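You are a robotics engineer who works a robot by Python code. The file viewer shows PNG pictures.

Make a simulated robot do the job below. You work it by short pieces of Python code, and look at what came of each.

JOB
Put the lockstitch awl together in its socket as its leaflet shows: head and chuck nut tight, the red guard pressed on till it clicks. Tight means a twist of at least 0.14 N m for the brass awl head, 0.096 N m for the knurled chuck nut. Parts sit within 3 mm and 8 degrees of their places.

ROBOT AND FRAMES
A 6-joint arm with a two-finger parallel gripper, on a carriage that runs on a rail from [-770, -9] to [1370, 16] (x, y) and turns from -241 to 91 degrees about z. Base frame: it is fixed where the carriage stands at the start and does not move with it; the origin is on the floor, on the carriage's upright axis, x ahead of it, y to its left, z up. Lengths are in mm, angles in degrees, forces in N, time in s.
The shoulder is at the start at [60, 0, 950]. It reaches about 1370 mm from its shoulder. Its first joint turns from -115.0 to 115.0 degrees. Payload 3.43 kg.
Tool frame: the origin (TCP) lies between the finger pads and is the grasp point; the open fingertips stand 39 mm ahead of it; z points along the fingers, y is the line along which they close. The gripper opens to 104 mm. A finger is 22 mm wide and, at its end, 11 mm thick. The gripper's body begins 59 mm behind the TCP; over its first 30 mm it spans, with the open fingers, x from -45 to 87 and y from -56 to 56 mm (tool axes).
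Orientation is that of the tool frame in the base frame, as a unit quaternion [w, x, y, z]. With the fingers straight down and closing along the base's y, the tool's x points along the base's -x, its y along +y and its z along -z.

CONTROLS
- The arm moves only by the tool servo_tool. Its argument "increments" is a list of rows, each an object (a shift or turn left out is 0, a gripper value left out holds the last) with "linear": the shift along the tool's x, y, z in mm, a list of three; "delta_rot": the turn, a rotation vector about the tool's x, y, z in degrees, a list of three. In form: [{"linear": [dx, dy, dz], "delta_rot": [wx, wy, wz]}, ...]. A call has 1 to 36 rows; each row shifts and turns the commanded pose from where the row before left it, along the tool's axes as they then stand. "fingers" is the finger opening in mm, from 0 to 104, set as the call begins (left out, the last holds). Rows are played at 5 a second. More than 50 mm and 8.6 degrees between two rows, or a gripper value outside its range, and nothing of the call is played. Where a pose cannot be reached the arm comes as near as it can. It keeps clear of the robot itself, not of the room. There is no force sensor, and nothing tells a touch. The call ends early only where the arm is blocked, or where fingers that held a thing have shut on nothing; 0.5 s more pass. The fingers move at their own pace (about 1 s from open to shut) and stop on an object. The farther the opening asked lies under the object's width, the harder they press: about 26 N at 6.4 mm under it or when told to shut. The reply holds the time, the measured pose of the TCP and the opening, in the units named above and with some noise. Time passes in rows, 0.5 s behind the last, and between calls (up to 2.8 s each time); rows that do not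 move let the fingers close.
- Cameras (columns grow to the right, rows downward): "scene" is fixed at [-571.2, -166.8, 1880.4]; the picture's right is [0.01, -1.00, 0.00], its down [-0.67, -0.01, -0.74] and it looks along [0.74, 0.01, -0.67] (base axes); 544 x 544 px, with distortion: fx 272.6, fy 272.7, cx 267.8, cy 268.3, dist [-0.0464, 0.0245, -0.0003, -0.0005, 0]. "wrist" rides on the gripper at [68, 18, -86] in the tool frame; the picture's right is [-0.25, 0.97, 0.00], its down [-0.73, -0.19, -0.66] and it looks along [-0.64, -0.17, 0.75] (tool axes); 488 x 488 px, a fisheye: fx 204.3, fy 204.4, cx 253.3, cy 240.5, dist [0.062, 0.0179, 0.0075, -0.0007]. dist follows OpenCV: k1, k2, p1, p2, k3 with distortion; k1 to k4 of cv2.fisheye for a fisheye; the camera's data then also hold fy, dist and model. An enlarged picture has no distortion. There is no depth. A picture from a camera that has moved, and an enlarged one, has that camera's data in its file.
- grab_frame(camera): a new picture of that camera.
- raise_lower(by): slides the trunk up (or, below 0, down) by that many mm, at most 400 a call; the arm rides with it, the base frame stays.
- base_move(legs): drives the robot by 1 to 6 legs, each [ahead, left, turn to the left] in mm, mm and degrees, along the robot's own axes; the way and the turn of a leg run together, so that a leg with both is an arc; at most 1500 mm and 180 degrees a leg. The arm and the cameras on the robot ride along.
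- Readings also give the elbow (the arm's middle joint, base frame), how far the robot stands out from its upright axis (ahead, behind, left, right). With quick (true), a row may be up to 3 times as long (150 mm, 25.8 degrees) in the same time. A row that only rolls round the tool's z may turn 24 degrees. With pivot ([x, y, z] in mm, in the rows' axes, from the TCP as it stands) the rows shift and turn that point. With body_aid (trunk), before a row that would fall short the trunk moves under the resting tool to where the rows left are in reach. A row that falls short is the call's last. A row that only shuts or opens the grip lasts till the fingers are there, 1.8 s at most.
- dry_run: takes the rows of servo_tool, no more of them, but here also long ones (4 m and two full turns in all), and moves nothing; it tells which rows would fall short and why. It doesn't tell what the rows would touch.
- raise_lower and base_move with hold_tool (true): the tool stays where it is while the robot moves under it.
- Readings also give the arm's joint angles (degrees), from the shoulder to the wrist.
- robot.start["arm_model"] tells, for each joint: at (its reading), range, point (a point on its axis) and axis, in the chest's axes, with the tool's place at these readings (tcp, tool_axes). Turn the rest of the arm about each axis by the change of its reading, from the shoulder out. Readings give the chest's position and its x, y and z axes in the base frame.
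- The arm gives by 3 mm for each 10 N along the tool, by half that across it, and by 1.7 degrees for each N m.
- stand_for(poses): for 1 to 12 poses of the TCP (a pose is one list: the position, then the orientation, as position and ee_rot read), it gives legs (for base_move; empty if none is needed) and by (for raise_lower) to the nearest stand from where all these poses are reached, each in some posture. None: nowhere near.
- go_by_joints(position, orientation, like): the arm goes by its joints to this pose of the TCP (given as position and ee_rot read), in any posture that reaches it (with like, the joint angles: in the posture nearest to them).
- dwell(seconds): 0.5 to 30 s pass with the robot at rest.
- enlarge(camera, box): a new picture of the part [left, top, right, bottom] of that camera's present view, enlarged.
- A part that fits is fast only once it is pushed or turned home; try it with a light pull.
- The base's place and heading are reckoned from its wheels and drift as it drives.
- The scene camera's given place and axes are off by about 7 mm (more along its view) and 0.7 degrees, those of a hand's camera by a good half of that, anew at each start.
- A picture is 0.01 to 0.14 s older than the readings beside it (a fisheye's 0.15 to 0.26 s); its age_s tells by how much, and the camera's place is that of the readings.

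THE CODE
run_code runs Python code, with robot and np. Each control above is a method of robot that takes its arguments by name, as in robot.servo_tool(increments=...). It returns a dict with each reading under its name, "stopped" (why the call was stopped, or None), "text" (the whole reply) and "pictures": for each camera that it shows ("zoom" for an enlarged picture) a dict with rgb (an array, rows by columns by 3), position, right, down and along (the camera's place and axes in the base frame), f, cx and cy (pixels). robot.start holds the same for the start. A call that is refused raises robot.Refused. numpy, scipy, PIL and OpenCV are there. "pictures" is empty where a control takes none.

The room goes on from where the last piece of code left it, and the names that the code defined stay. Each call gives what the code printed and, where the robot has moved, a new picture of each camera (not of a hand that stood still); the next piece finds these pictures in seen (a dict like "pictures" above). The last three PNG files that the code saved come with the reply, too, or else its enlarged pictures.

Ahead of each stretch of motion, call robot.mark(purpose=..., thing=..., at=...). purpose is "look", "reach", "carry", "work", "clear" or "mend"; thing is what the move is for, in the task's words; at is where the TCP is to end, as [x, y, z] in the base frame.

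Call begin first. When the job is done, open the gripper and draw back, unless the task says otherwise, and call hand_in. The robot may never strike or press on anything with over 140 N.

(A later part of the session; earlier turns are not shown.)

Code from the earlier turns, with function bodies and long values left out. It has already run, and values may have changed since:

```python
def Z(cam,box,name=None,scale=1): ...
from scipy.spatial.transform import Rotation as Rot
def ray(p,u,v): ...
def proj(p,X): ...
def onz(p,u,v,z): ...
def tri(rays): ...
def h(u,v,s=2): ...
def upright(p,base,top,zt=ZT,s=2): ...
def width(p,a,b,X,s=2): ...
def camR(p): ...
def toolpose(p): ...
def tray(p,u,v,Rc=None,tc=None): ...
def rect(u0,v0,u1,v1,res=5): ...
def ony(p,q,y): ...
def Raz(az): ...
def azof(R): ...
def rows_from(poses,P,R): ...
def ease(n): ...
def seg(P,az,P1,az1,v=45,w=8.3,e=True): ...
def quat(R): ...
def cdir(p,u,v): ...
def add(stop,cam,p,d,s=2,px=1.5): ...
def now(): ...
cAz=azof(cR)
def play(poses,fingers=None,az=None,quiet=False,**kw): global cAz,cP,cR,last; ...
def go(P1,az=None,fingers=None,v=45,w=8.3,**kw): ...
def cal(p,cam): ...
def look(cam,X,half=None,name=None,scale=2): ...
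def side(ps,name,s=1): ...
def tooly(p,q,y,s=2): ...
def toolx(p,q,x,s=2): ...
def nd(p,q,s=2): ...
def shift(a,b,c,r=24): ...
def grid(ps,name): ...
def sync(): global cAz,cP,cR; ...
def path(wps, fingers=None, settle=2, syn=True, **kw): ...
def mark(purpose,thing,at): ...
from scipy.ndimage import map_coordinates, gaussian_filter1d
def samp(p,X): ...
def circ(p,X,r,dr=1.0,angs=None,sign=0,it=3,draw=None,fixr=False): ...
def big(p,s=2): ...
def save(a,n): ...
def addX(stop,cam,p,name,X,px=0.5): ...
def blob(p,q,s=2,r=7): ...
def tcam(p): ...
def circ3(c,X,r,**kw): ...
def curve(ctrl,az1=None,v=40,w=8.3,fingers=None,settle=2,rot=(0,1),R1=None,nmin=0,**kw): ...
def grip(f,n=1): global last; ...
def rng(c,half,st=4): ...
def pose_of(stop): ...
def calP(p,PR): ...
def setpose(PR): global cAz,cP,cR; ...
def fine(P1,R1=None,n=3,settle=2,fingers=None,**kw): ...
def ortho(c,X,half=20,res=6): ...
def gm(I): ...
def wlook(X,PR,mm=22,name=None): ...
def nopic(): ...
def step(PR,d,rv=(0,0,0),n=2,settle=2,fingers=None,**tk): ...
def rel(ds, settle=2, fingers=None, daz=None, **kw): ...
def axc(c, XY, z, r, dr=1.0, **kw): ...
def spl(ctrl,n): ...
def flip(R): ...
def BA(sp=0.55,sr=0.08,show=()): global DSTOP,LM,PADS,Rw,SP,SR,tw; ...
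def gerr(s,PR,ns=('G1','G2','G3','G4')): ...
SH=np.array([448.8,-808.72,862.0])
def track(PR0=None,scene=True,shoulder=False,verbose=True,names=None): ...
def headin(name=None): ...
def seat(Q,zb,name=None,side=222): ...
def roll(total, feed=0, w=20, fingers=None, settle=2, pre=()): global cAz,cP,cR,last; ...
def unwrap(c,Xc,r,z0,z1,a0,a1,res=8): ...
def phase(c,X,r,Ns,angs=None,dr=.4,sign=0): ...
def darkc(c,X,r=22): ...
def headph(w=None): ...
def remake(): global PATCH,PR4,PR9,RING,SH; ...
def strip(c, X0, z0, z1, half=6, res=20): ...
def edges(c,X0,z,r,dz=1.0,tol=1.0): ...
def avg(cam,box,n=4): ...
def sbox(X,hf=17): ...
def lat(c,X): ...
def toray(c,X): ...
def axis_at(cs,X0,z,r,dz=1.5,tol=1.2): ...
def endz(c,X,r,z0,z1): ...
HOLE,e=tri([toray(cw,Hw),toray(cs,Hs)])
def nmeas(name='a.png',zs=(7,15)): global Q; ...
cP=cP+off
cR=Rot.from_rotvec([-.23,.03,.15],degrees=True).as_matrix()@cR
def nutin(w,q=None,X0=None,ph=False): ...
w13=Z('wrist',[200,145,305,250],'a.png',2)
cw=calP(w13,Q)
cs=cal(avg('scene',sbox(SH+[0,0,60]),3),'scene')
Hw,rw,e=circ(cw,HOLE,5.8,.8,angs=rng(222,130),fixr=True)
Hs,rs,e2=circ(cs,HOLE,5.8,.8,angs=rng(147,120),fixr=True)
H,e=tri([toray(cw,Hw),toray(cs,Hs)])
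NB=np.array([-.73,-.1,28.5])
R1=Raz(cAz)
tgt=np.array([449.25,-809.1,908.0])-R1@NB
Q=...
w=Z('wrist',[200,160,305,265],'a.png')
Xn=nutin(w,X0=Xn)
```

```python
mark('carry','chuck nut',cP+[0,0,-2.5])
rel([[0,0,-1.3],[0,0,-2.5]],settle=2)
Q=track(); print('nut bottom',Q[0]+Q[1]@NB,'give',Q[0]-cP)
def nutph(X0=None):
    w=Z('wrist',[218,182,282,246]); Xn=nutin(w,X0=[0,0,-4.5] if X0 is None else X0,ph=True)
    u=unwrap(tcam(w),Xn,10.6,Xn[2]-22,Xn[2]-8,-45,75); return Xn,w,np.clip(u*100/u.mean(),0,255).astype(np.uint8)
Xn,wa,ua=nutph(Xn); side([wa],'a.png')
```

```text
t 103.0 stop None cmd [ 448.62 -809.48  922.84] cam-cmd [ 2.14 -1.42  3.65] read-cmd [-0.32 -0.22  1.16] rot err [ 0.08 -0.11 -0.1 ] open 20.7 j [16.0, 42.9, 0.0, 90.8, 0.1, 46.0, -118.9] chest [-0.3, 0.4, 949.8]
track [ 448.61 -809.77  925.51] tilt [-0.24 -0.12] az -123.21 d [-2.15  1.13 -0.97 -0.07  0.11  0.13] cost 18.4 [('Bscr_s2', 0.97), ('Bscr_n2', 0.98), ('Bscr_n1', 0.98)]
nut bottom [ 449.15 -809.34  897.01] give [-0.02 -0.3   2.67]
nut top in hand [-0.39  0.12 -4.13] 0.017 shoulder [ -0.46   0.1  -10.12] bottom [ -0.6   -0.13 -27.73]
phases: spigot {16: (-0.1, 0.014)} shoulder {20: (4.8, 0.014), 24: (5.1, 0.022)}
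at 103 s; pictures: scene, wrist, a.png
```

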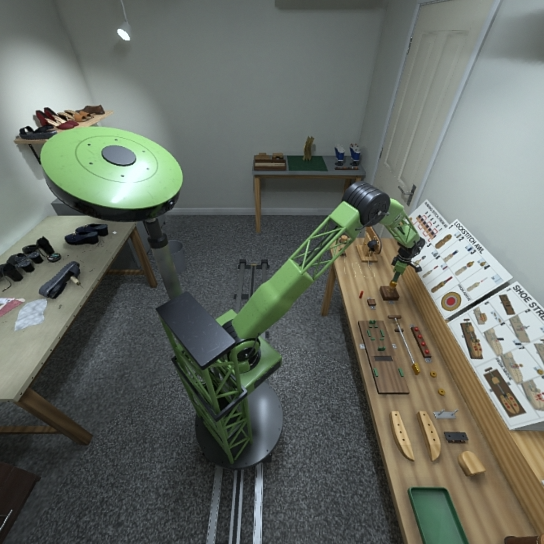

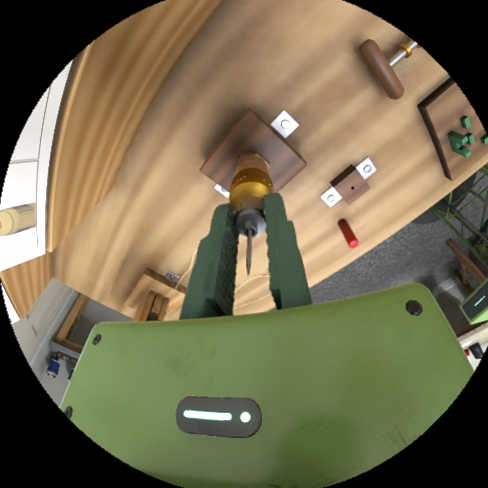

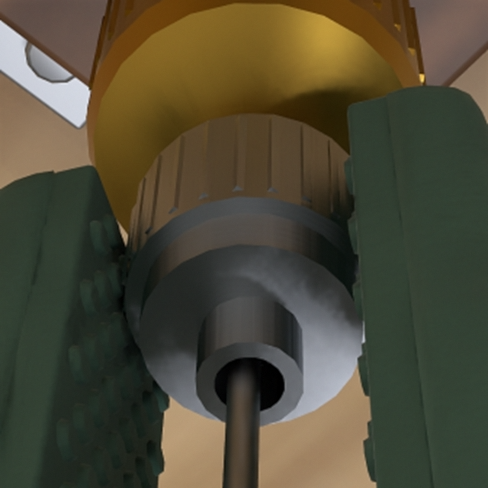

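```python
def roll(total,feed=0,w=20,fingers=None,settle=2,pre=(),pivot=None):
    global cP,cR,cAz,last
    n=int(np.ceil(abs(total)/w+(1.8 if abs(total)/w>=3.2 else 0))); ds=np.diff(np.concatenate([[0],ease(n)]))
    kw={} if fingers is None else {'fingers':fingers}; tail=[{'linear':[0,0,0]}]*settle; pre=list(pre)
    pv=np.zeros(3)
    if pivot is not None: pv=np.array(pivot,float); kw['pivot']=pv.tolist()
    rows=pre+[{'linear':[0,0,float(feed*d)],'delta_rot':[0,0,float(total*d)]} for d in ds]+tail
    try: r=robot.servo_tool(increments=rows,**kw)
    except robot.Refused as e:
        print('refused:',e); kw.pop('pivot'); pv=np.zeros(3); r=robot.servo_tool(increments=rows,**kw)
    for q in pre: cP=cP+cR@np.array(q['linear'])
    last=r; C=cP+cR@(pv+[0,0,feed]); cR=cR@Rot.from_euler('z',total,degrees=True).as_matrix(); cP=C-cR@pv; cAz-=total
    print('t',r['time'],r['stopped'],'cmd',cP,round(cAz,2),'az now',round(azof(now()[1]),2),'open',r['opening'],'j',r['joint angles']); return r
mark('work','chuck nut',cP)
roll(285,0,pivot=[-.7,-.1,0])
Xn,wb,ub=nutph(Xn)
z1=now()[0][2]
rel([[0,0,1.2]],settle=0,fingers=28,quiet=True)
roll(-330,0,w=23.5,settle=2)
Xn,wc,uc=nutph([0,0,-4]); side([wa,wb,wc],'a.png'); save(np.vstack([ua,ub]),'b.png'); print(z1,now()[0])
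```

```text
t 107.0 None cmd [ 449.48 -809.54  922.84] -48.23 az now -48.52 open 20.7 j [15.9, 42.9, 0.0, 90.9, -0.2, 45.9, 166.7]
nut top in hand [-0.67  0.04 -4.03] 0.014 shoulder [ -0.71   0.07 -10.02] bottom [ -0.75   0.04 -27.63]
phases: spigot {16: (2.0, 0.014)} shoulder {20: (2.5, 0.013), 24: (7.4, 0.03)}
t 112.3 None cmd [ 449.48 -809.54  924.04] 281.77 az now -78.32 open 27.9 j [15.9, 43.0, 0.0, 90.9, -0.2, 46.0, -163.5]
nut top in hand [-0.54 -0.5  -3.27] 0.016 shoulder [-0.57 -0.48 -9.28] bottom [ -0.58  -0.55 -26.87]
phases: spigot {16: (8.1, 0.032)} shoulder {20: (4.6, 0.005), 24: (-7.0, 0.03)}
924.7413461337325 [ 449.98 -809.8   924.02]
at 112 s; pictures: scene, wrist, a.png, b.png
```

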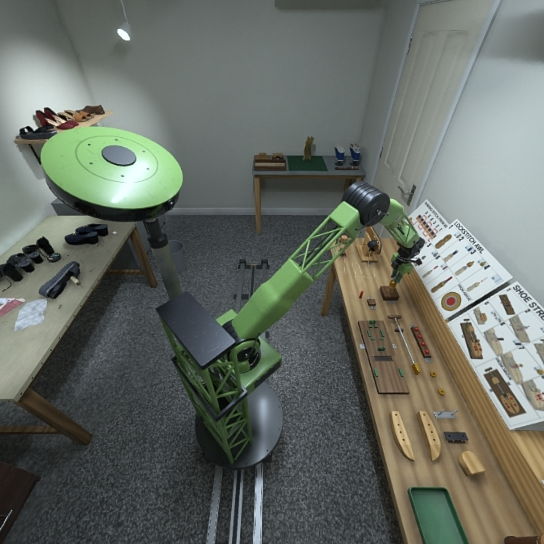

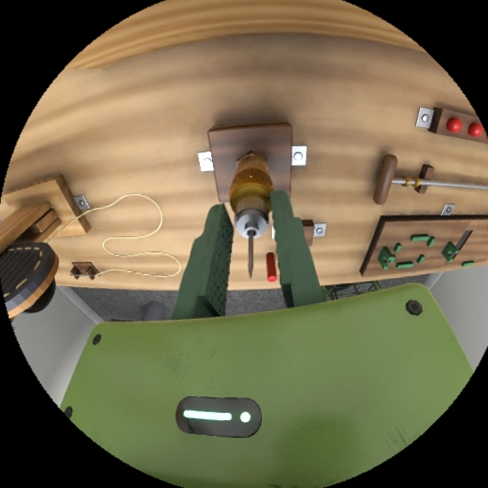

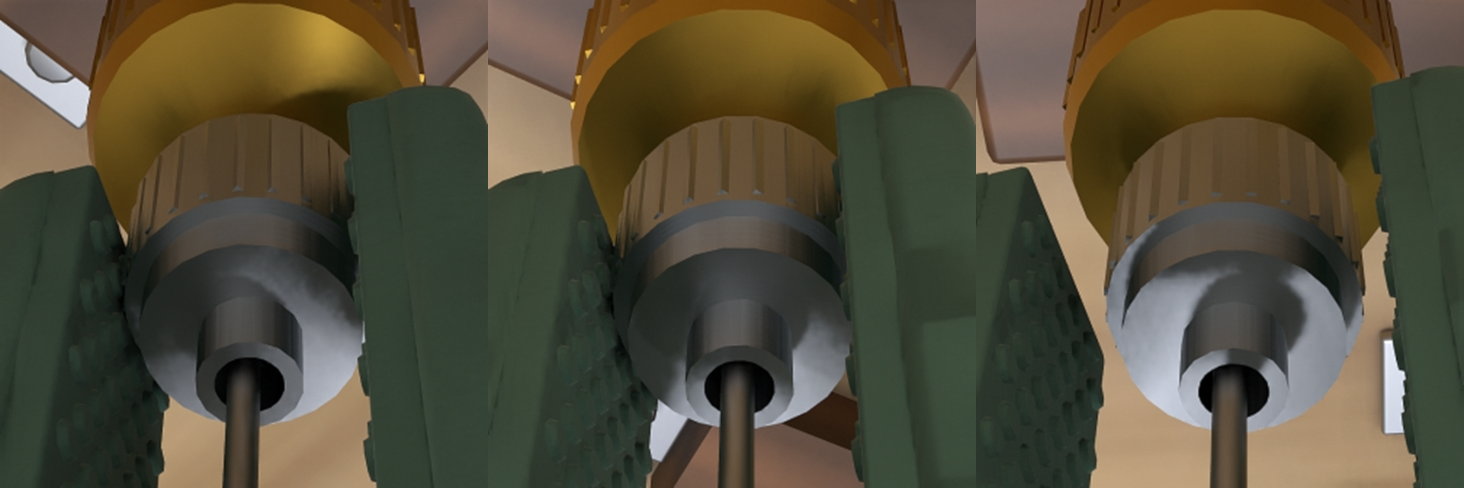

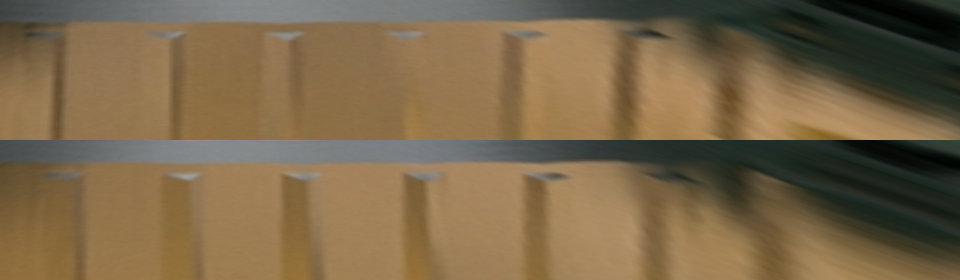

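```python
def sideview(z0=880,z1=965,half=22,res=8):
    cs=cal(avg('scene',sbox(SH+[0,0,55]),3),'scene'); I,t,zz,l=strip(cs,HOLE,z0,z1,half,res); return cs,np.clip(I*1.3,0,255).astype(np.uint8)
cs,I=sideview(); save(I,'a.png')
for w in (wa,wb,wc):
    c=tcam(w); X=nutin(w,X0=[0,0,-4]); Xc,e=circ3(c,X-[0,0,34.3],15.49,dr=.8,angs=np.arange(-40,110,2.)); print(X-Xc,e)
```

```text
nut top in hand [-0.4   0.12 -4.14] 0.016 shoulder [ -0.47   0.1  -10.13] bottom [ -0.6   -0.12 -27.74]
[ 0.93 -0.06 36.44] 0.03597824560958962
nut top in hand [-0.67  0.04 -4.03] 0.015 shoulder [ -0.71   0.07 -10.02] bottom [ -0.75   0.04 -27.63]
[ 0.6  -0.28 35.22] 0.0422252580591751
nut top in hand [-0.54 -0.5  -3.27] 0.016 shoulder [-0.57 -0.48 -9.28] bottom [ -0.58  -0.55 -26.87]
[ 0.1  -0.04 34.21] 0.03441489412933585
at 112 s; pictures: a.png
```

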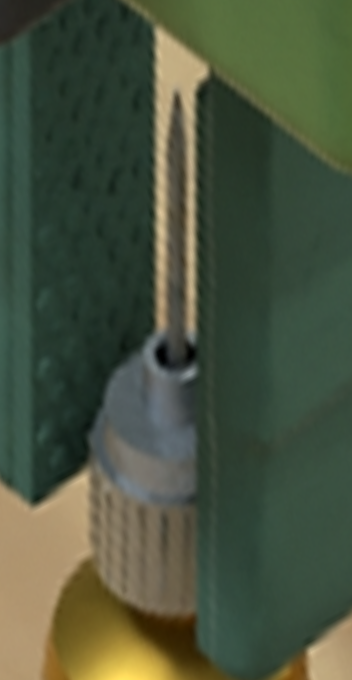

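```python
mark('work','chuck nut',cP+[0,0,-1])
rel([cR@[-.5,.5,-.3]],settle=1,fingers=17,quiet=True)
Xa,wa,ua=nutph([0,0,-3.6])
roll(330,1.1)
Xb,wb,ub=nutph(Xa); side([wa,wb],'a.png'); save(np.vstack([ua,ub]),'b.png')
```

```text
nut top in hand [-0.81  0.07 -3.41] 0.014 shoulder [-0.84  0.1  -9.41] bottom [ -0.83   0.07 -27.01]
phases: spigot {16: (7.8, 0.032)} shoulder {20: (5.4, 0.011), 24: (-6.4, 0.025)}
t 117.7 None cmd [ 448.89 -809.15  923.23] -48.23 az now -48.55 open 20.7 j [15.9, 43.1, 0.0, 90.7, -0.3, 46.3, 166.8]
nut top in hand [-1.09  0.13 -3.78] 0.012 shoulder [-1.08  0.16 -9.79] bottom [ -0.92   0.13 -27.38]
phases: spigot {16: (8.2, 0.032)} shoulder {20: (3.4, 0.007), 24: (-6.2, 0.024)}
at 118 s; pictures: scene, wrist, a.png, b.png
```

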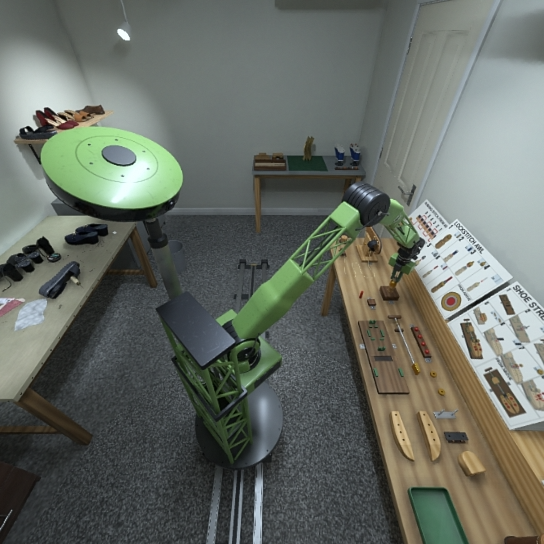

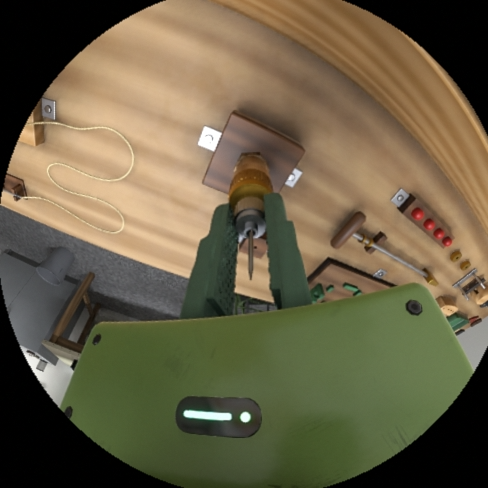

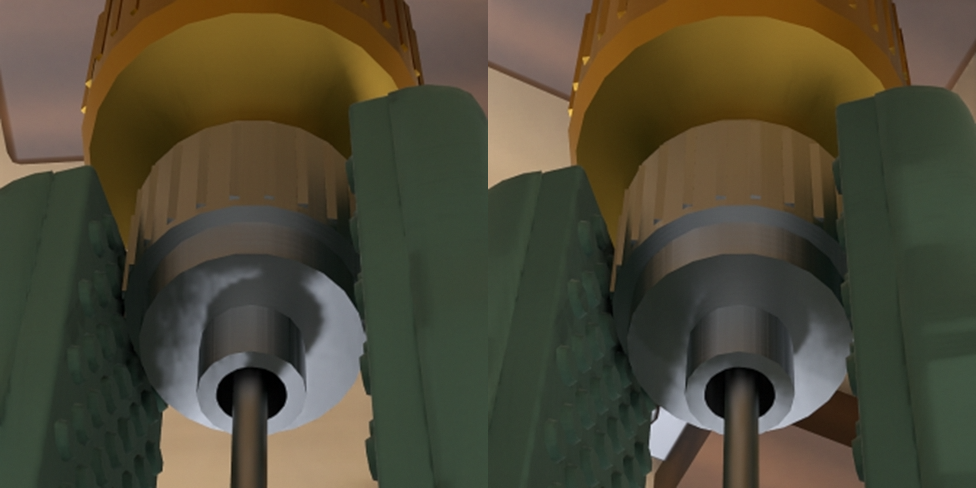

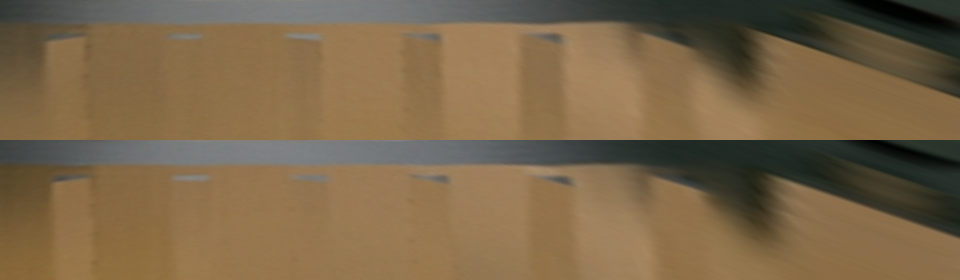

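```python
mark('work','chuck nut',cP+[0,0,-.6])
grip(28)
roll(-330,0,w=23.5,settle=1)
cs,I=sideview(); Xs,rs,e=circ(cs,darkc(cs,[449.1,-809,919.5],9),4.17,.8,angs=rng(147,130),fixr=True); print('nut top by scene',tri([toray(cs,Xs),(HOLE,np.array([0,0,1.]))]))
Xa,wa,ua=nutph([0,0,-3.6]); d=np.clip(Xa[:2],-1.2,1.2)*.8
rel([cR@[d[0],-d[1],0]],settle=1,fingers=17,quiet=True)
Xa,wa,ua=nutph([0,0,-3.6])
roll(132,.55)
Xb,wb,ub=nutph(Xa); side([wa,wb,I[150:638]],'a.png'); save(np.vstack([ua,ub]),'b.png')
```

```text
t 118.3 open 28.2 None [ 449.84 -809.42  923.48]
t 122.8 None cmd [ 448.89 -809.15  923.23] 281.77 az now -78.39 open 28.2 j [16.0, 42.9, 0.0, 91.0, 0.2, 45.8, -163.7]
nut top by scene (array([ 449.18, -808.81,  919.71]), [0.03, 0.03])
nut top in hand [-1.    0.86 -3.85] 0.014 shoulder [-1.02  0.84 -9.84] bottom [ -1.06   0.74 -27.45]
phases: spigot {16: (-7.9, 0.031)} shoulder {20: (2.9, 0.013), 24: (-6.9, 0.022)}
nut top in hand [ 0.39  0.18 -4.31] 0.012 shoulder [  0.37   0.13 -10.31] bottom [  0.34   0.02 -27.91]
phases: spigot {16: (-9.6, 0.021)} shoulder {20: (6.1, 0.008), 24: (-7.0, 0.024)}
t 125.9 None cmd [ 449.4  -808.23  922.68] 149.77 az now 149.44 open 20.7 j [15.8, 42.9, 0.0, 91.1, -0.4, 45.7, -31.0]
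nut top in hand [ 0.34  0.11 -4.21] 0.015 shoulder [  0.34   0.1  -10.2 ] bottom [  0.36   0.04 -27.81]
phases: spigot {16: (-4.1, 0.018)} shoulder {20: (6.0, 0.013), 24: (-6.5, 0.019)}
at 126 s; pictures: scene, wrist, a.png, b.png
```

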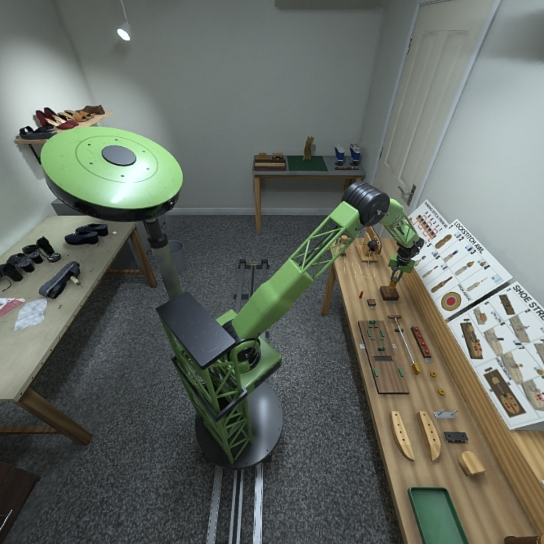

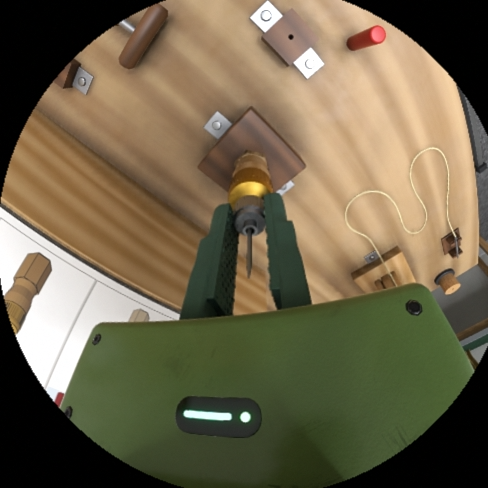

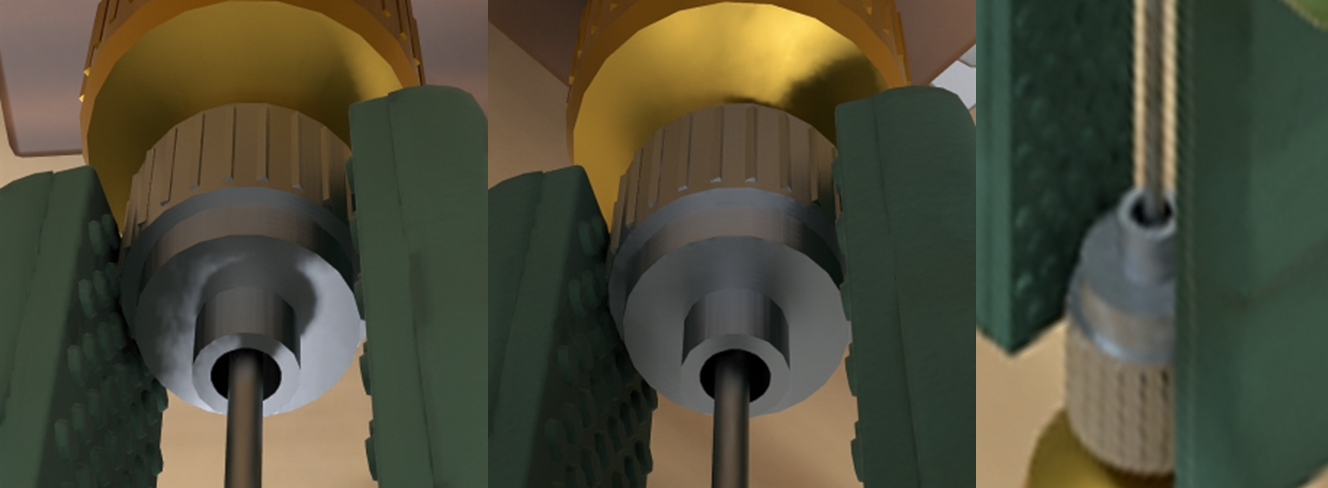

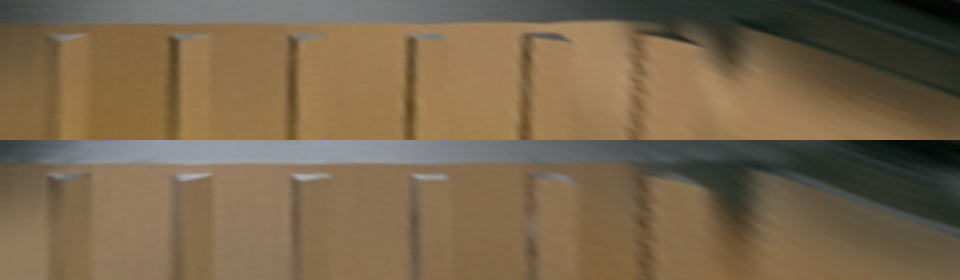

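```python
mark('work','chuck nut',cP+[0,0,-.15])
roll(37,.15,w=12)
Xc,wc,uc=nutph(Xb); cs,I=sideview(); side([wb,wc,I[192:680]],'a.png'); save(np.vstack([ub,uc]),'b.png')
Xs,rs,e=circ(cs,darkc(cs,[449.1,-809,919],9),4.17,.8,angs=rng(147,130),fixr=True); print('nut top by scene',tri([toray(cs,Xs),(HOLE,np.array([0,0,1.]))]))
```

```text
t 127.2 None cmd [ 449.4  -808.23  922.53] 112.77 az now 112.6 open 20.7 j [15.8, 42.9, 0.0, 91.1, -0.2, 45.8, 5.6]
nut top in hand [ 0.59 -0.01 -3.96] 0.011 shoulder [ 0.54  0.   -9.95] bottom [  0.44   0.05 -27.56]
phases: spigot {16: (-4.8, 0.027)} shoulder {20: (4.0, 0.009), 24: (-5.9, 0.022)}
nut top by scene (array([ 449.54, -808.23,  919.01]), [0.71, 0.71])
at 127 s; pictures: scene, wrist, a.png, b.png
```

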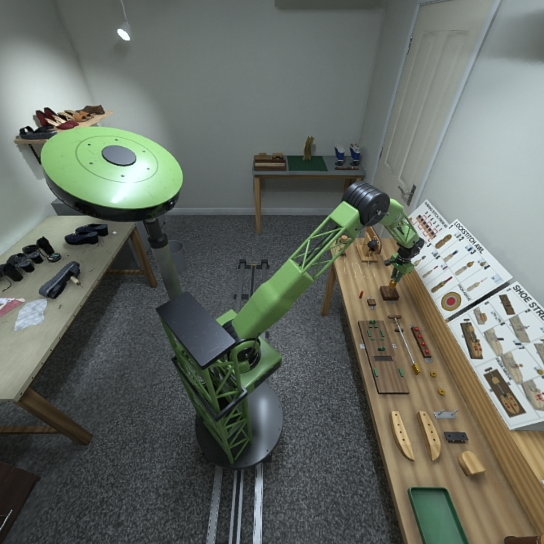

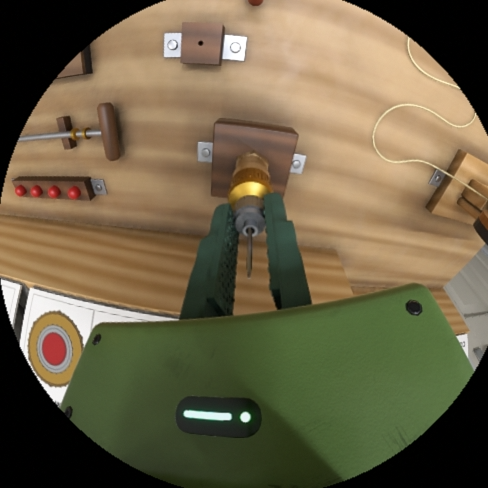

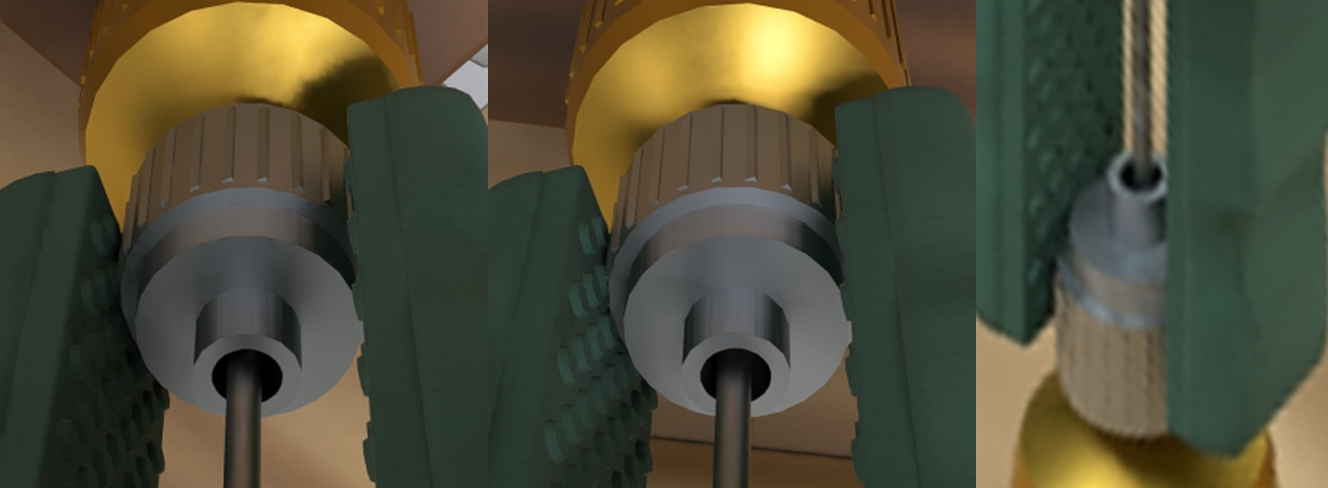

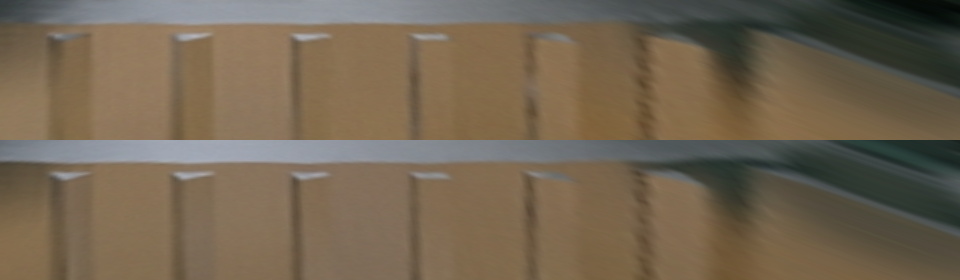

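```python
mark('work','chuck nut',cP+[-.3,-.6,-.4])
roll(161,.4,pre=[{'linear':(cR.T@[-.3,-.6,0]).tolist()}])
Xd,wd,ud=nutph(Xc); cs,I=sideview(); side([wc,wd,I[192:680]],'a.png'); save(np.vstack([uc,ud]),'b.png')
```

```text
t 130.0 None cmd [ 449.1  -808.83  922.13] -48.23 az now -48.32 open 20.7 j [15.9, 43.0, 0.0, 91.0, -0.2, 46.0, 166.5]
nut top in hand [ 0.53  0.05 -4.  ] 0.012 shoulder [ 0.49  0.05 -9.98] bottom [  0.41   0.05 -27.6 ]
phases: spigot {16: (-8.0, 0.02)} shoulder {20: (6.1, 0.012), 24: (7.4, 0.021)}
at 130 s; pictures: scene, wrist, a.png, b.png
```

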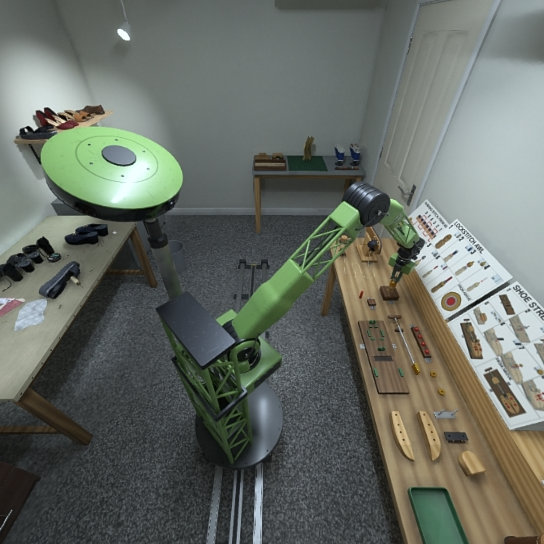

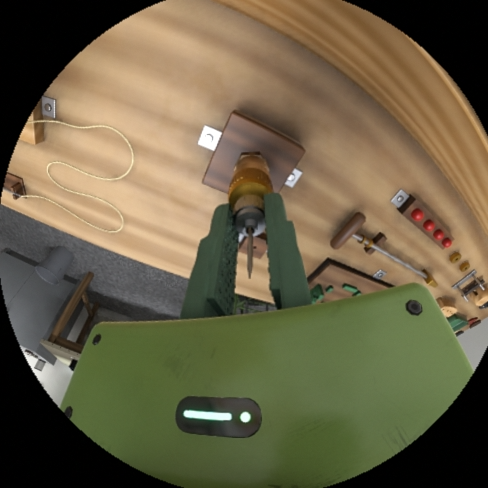

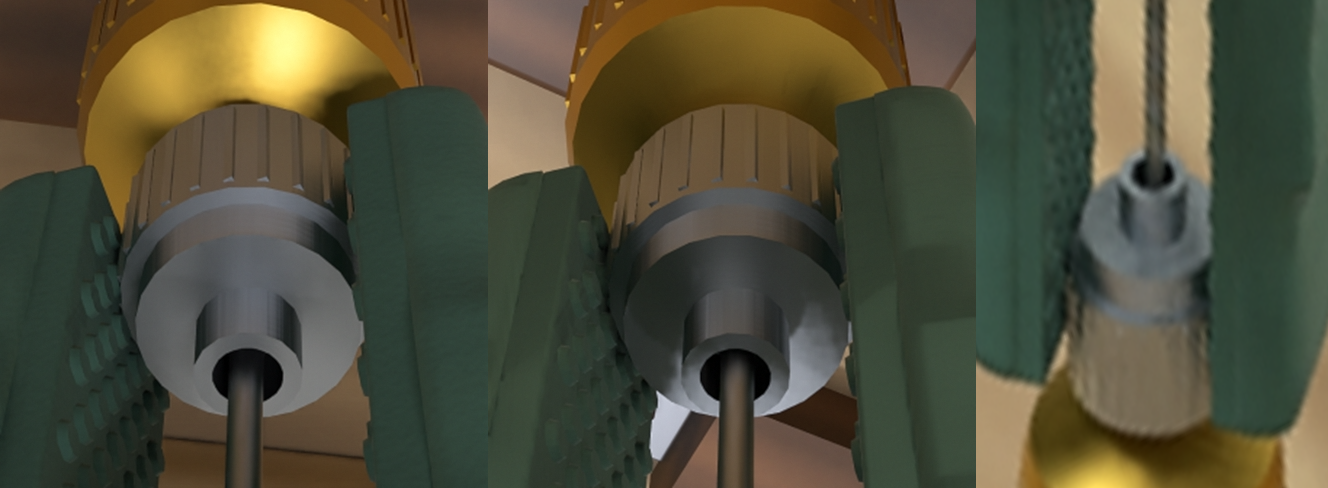

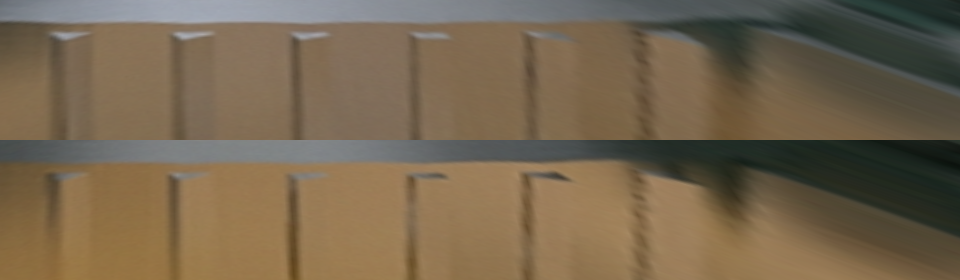

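```python
mark('work','chuck nut',cP+[0,0,-.5])
grip(28)
roll(-290,0,w=23.5,settle=0)
rel([[0,0,0]],settle=1,fingers=17,quiet=True)
Xa,wa,ua=nutph([0,0,-3.8])
roll(157,.45)
Xb,wb,ub=nutph(Xa); side([wa,wb],'a.png'); save(np.vstack([ua,ub]),'b.png')
Q=track()
```

```text
t 130.6 open 28.0 None [ 450.02 -808.82  923.5 ]
t 134.6 None cmd [ 449.1  -808.83  922.13] 241.77 az now -118.44 open 28.0 j [15.9, 43.1, 0.0, 90.9, 0.1, 46.1, -123.6]
nut top in hand [-0.04  0.23 -3.99] 0.017 shoulder [ -0.01   0.17 -10.01] bottom [  0.06   0.05 -27.59]
phases: spigot {16: (-5.4, 0.021)} shoulder {20: (-7.8, 0.012), 24: (3.0, 0.024)}
t 138.0 None cmd [ 449.11 -808.83  921.68] 84.77 az now 84.75 open 20.7 j [15.9, 43.0, 0.0, 91.2, -0.1, 45.5, 33.4]
nut top in hand [ 0.31  0.08 -3.6 ] 0.015 shoulder [ 0.28  0.07 -9.6 ] bottom [  0.3   -0.17 -27.2 ]
phases: spigot {16: (-4.3, 0.026)} shoulder {20: (-8.3, 0.006), 24: (3.3, 0.031)}
track [ 448.89 -808.51  921.65] tilt [-0.21 -0.05] az 85.04 d [-0.07 -0.29 -0.47  0.17  0.02  0.29] cost 16.0 [('Ascr_n1', 0.89), ('Ascr_s1', 0.72), ('Anb1', 0.76)]
at 138 s; pictures: scene, wrist, a.png, b.png
```

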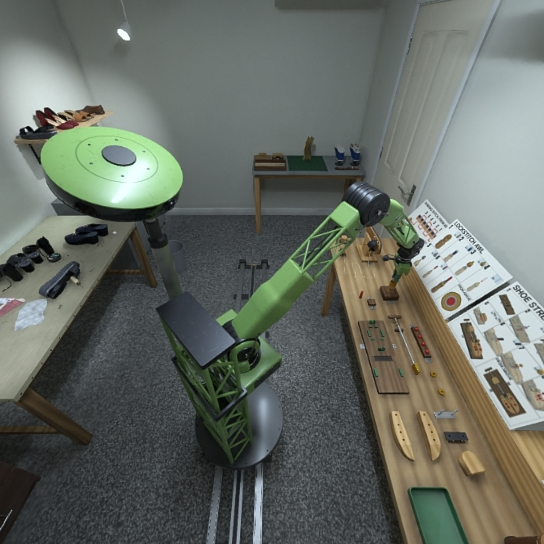

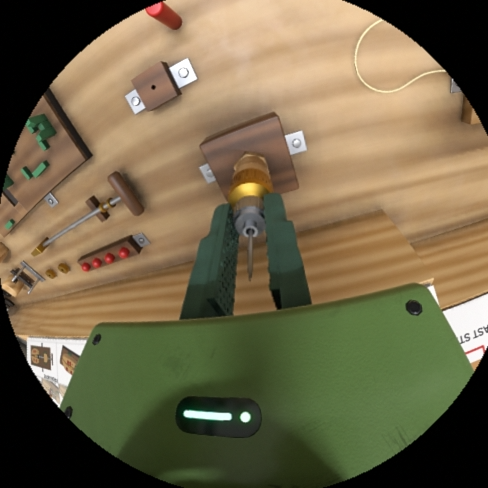

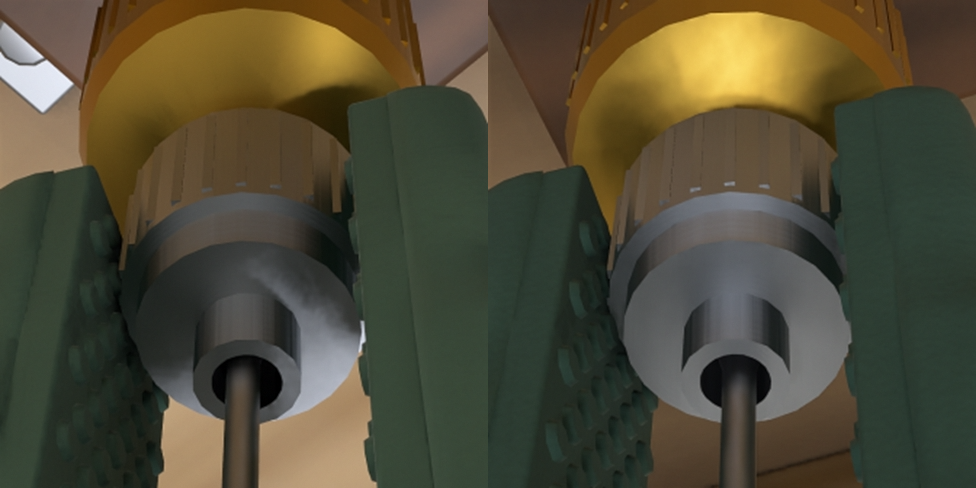

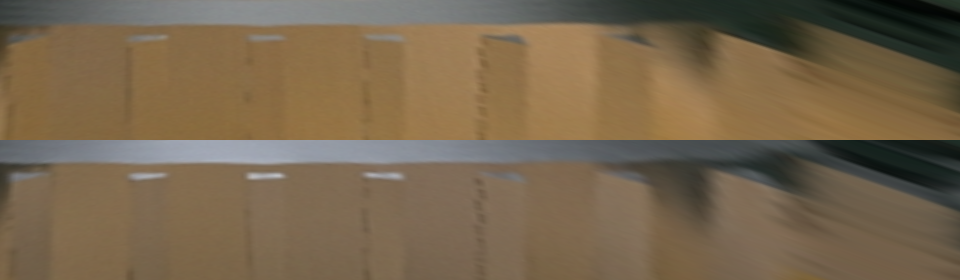

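```python
mark('work','chuck nut',cP+[0,0,-.4])
roll(135,.4)
Xc,wc,uc=nutph(Xb); cs,I=sideview(); side([wb,wc,I[192:680]],'a.png'); save(np.vstack([ub,uc]),'b.png')
Xs,rs,e=circ(cs,darkc(cs,[449.1,-809,918],9),4.17,.8,angs=rng(147,130),fixr=True); print('nut top by scene',tri([toray(cs,Xs),(HOLE,np.array([0,0,1.]))]))
```

```text
t 140.6 None cmd [ 449.11 -808.84  921.28] -50.23 az now -50.16 open 20.7 j [15.9, 43.0, 0.0, 91.0, -0.1, 46.0, 168.4]
nut top in hand [ 0.03  0.17 -3.85] 0.015 shoulder [ 0.03  0.14 -9.86] bottom [  0.12   0.03 -27.45]
phases: spigot {16: (-4.5, 0.011)} shoulder {20: (-7.5, 0.009), 24: (3.0, 0.029)}
nut top by scene (array([ 449.3 , -808.62,  918.38]), [0.26, 0.26])
at 141 s; pictures: scene, wrist, a.png, b.png
```

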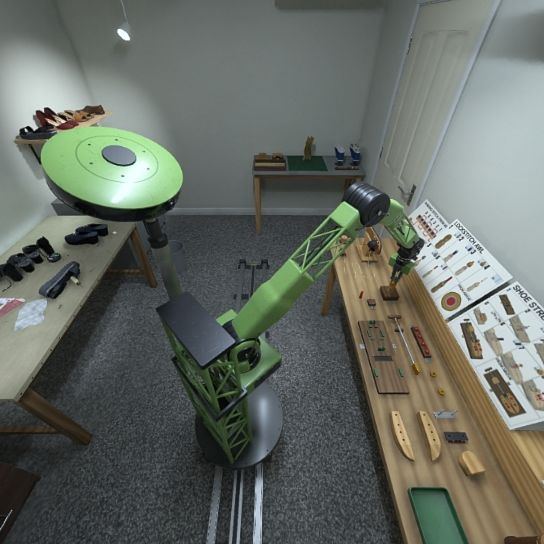

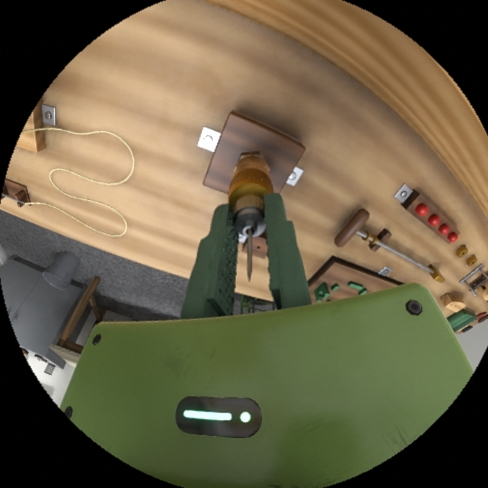

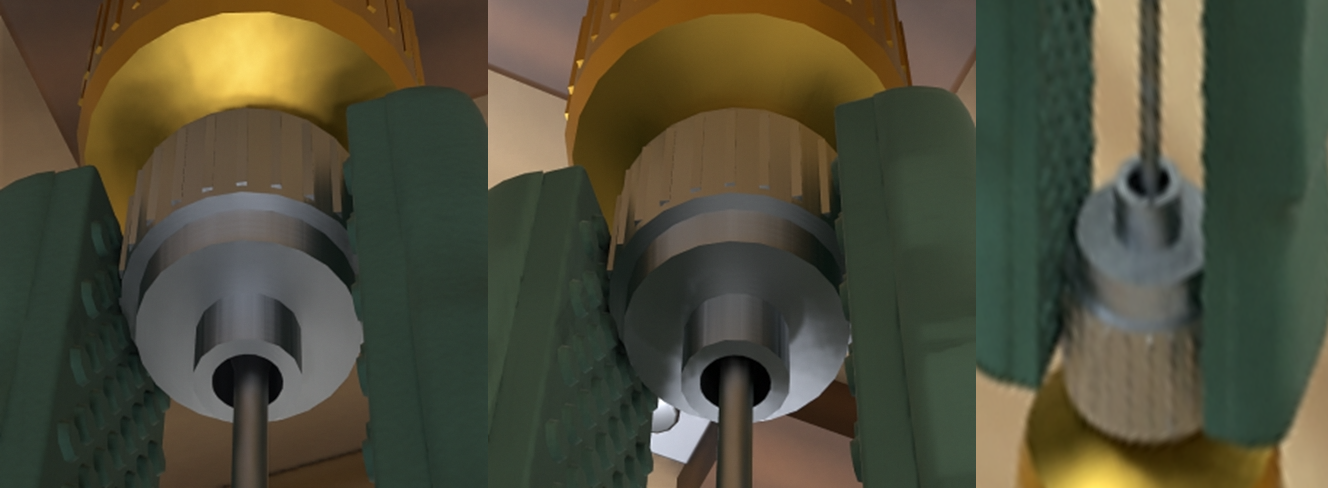

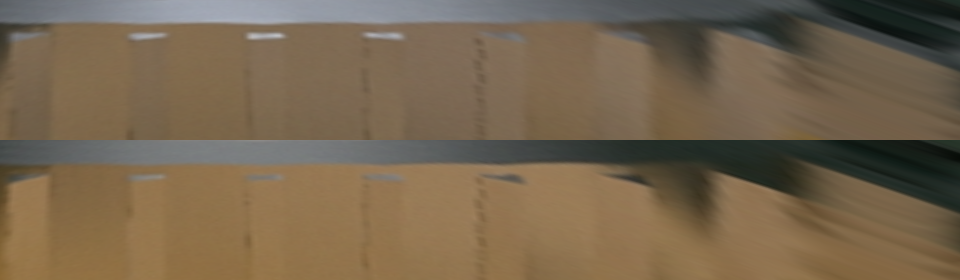

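```python
def ribshift(u1,u2):
    f=lambda u:(np.abs(gaussian_filter1d(u[9:20].astype(float).sum(2),1.5,axis=0,order=1)).mean(0)[100:580]*np.exp(1j*24*np.radians(np.arange(100,580)/8))).sum()
    return round(float(np.degrees(np.angle(f(u2)/f(u1)))/24),1)
print('check',ribshift(ub,uc))
mark('work','chuck nut',cP+[0,0,-.6])
grip(28)
roll(-332,0,w=23.5,settle=0)
rel([[0,0,0]],settle=1,fingers=17,quiet=True)
Xa,wa,ua=nutph([0,0,-3.8])
roll(75,.2)
Xb,wb,ub=nutph(Xa); side([wa,wb],'a.png'); save(np.vstack([ua,ub]),'b.png'); print(ribshift(ua,ub))
```

```text
check -6.6
t 141.1 open 28.0 None [ 450.21 -808.25  922.52]
t 145.6 None cmd [ 449.11 -808.84  921.28] 281.77 az now -78.41 open 28.0 j [15.9, 43.0, 0.0, 91.0, 0.0, 45.7, -163.7]
nut top in hand [-0.82  0.07 -4.02] 0.016 shoulder [ -0.83   0.08 -10.01] bottom [ -0.89   0.02 -27.62]
phases: spigot {16: (0.4, 0.014)} shoulder {20: (8.7, 0.013), 24: (2.7, 0.032)}
t 148.1 None cmd [ 449.11 -808.84  921.08] 206.77 az now -153.27 open 20.1 j [15.9, 43.1, 0.0, 90.9, 0.0, 45.9, -88.8]
nut top in hand [-1.24  0.25 -4.4 ] 0.012 shoulder [ -1.2    0.23 -10.41] bottom [ -1.07   0.06 -28.  ]
phases: spigot {16: (0.4, 0.021)} shoulder {20: (-7.1, 0.018), 24: (1.8, 0.02)}
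-3.3
at 148 s; pictures: scene, wrist, a.png, b.png
```

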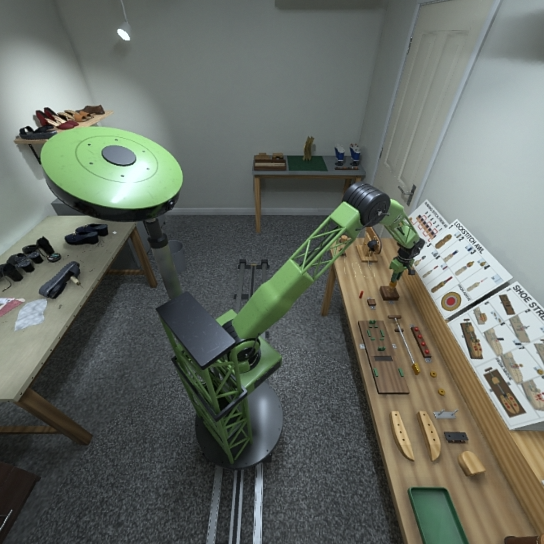

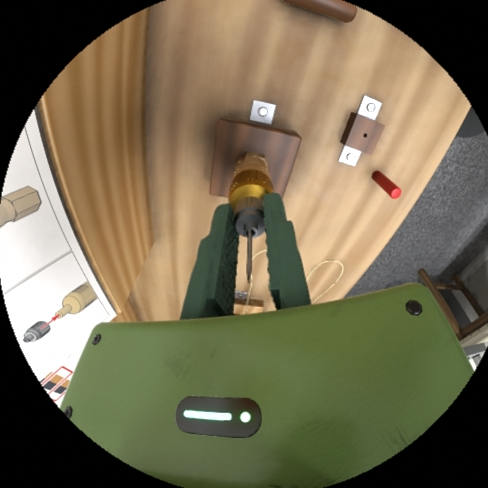

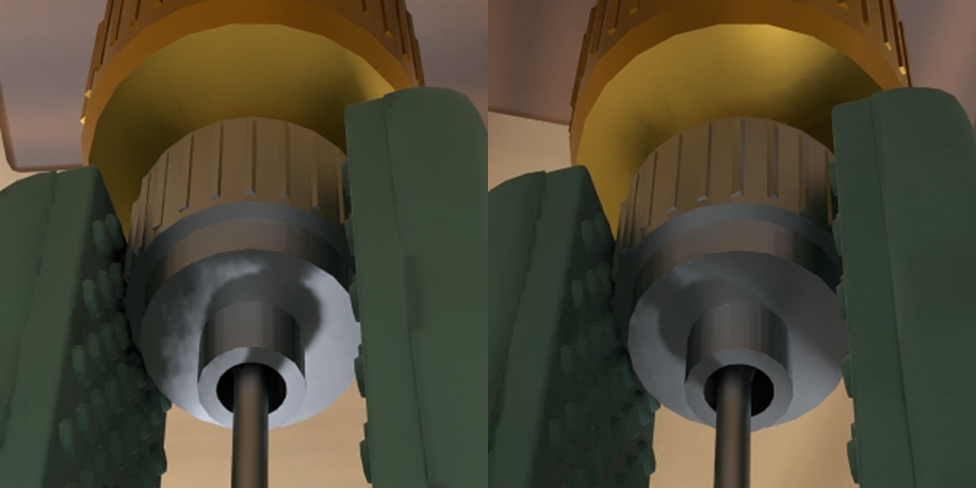

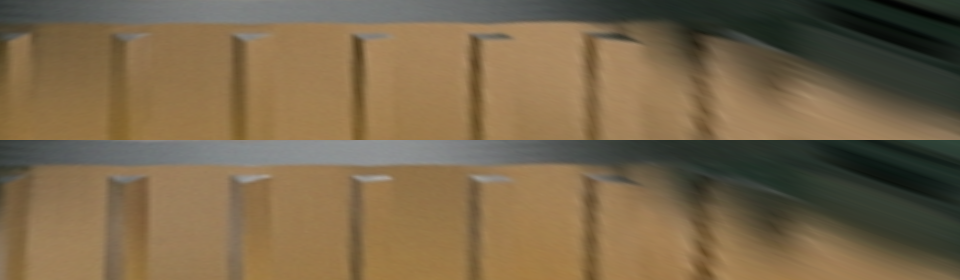

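```python
mark('work','chuck nut',cP+[0,0,-.5])
roll(148,.5,pivot=[-.6,0,0])
Xc,wc,uc=nutph(Xb); side([wb,wc],'a.png'); save(np.vstack([ub,uc]),'b.png')
Q=track(); print('nut top',Q[0]+Q[1]@(Xc*[1,-1,-1]))
```

```text
t 150.7 None cmd [ 449.96 -808.06  920.58] 58.77 az now 58.63 open 20.5 j [15.7, 43.0, 0.0, 91.1, -0.5, 45.7, 60.0]
nut top in hand [-2.38  0.15 -4.48] 0.014 shoulder [ -2.32   0.19 -10.49] bottom [ -2.14   0.08 -28.08]
phases: spigot {16: (9.6, 0.015)} shoulder {20: (-5.9, 0.007), 24: (-0.3, 0.018)}
track [ 450.44 -807.28  921.23] tilt [-0.34  0.26] az 58.77 d [-0.48  0.05 -0.5  -0.01 -0.01  0.14] cost 4.0 [('Ascr_n1', 0.99), ('Ascr_s1', 0.96), ('Anb1', 0.76)]
nut top [ 449.05 -809.26  916.77]
at 151 s; pictures: scene, wrist, a.png, b.png
```

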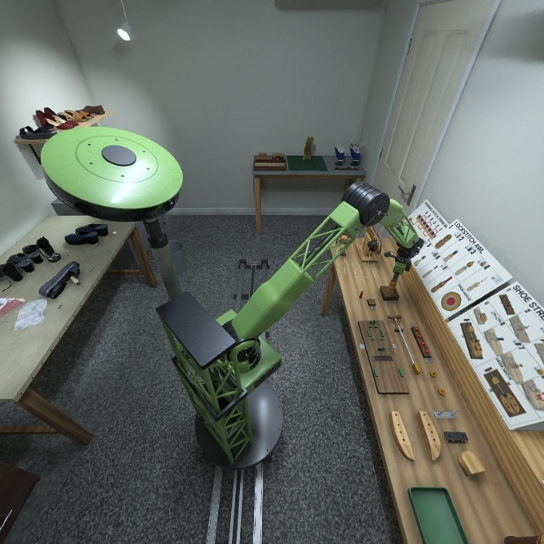

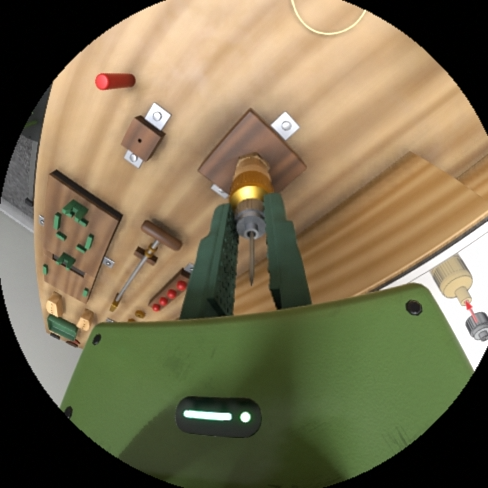

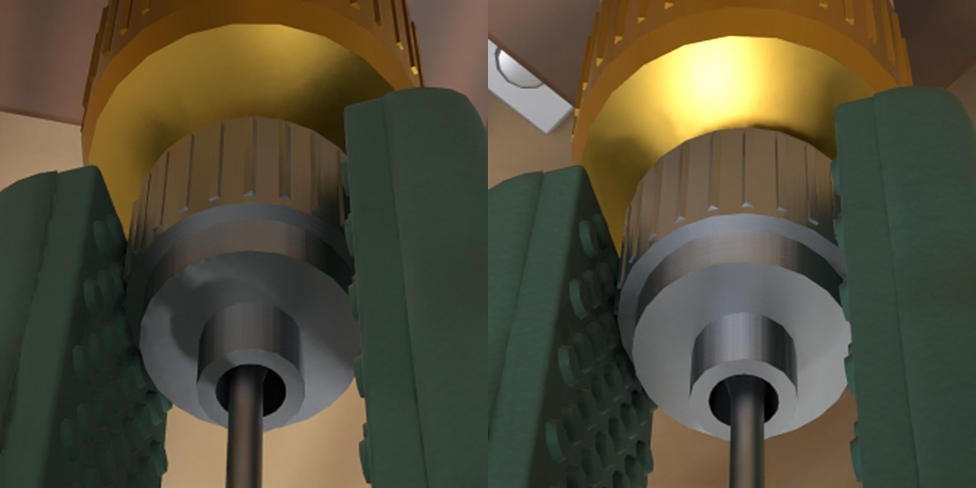

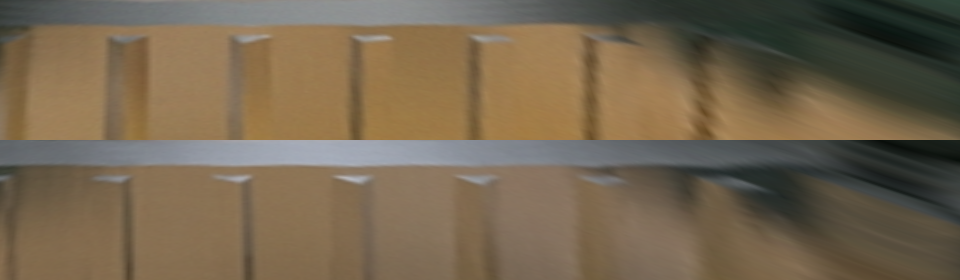

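```python
mark('work','chuck nut',cP)
roll(11,0,w=4,fingers=13,pre=[{'linear':[0,0,0]}]*2,pivot=[-2.3,0,0])
Xd,wd,ud=nutph(Xc); side([wc,wd],'a.png'); save(np.vstack([uc,ud]),'b.png')
Q=track(); print('nut top',Q[0]+Q[1]@(Xd*[1,-1,-1]),cAz)
```

```text
t 152.5 None cmd [ 450.31 -808.32  920.58] 47.77 az now 47.98 open 20.0 j [15.8, 43.1, 0.0, 91.0, 0.0, 45.8, 70.2]
nut top in hand [-1.71  0.04 -3.98] 0.013 shoulder [-1.73  0.11 -9.99] bottom [ -1.71   0.04 -27.58]
phases: spigot {16: (-8.2, 0.025)} shoulder {20: (4.9, 0.004), 24: (6.7, 0.008)}
track [ 450.67 -807.8   921.12] tilt [-0.12 -0.02] az 48.02 d [-0.64 -0.28  1.11 -0.08  0.11  0.04] cost 7.0 [('Ascr_n1', 0.97), ('Ascr_s1', 0.96), ('Anb1', 0.74)]
nut top [ 449.49 -809.06  917.14] 47.765291718852495
at 153 s; pictures: scene, wrist, a.png, b.png
```

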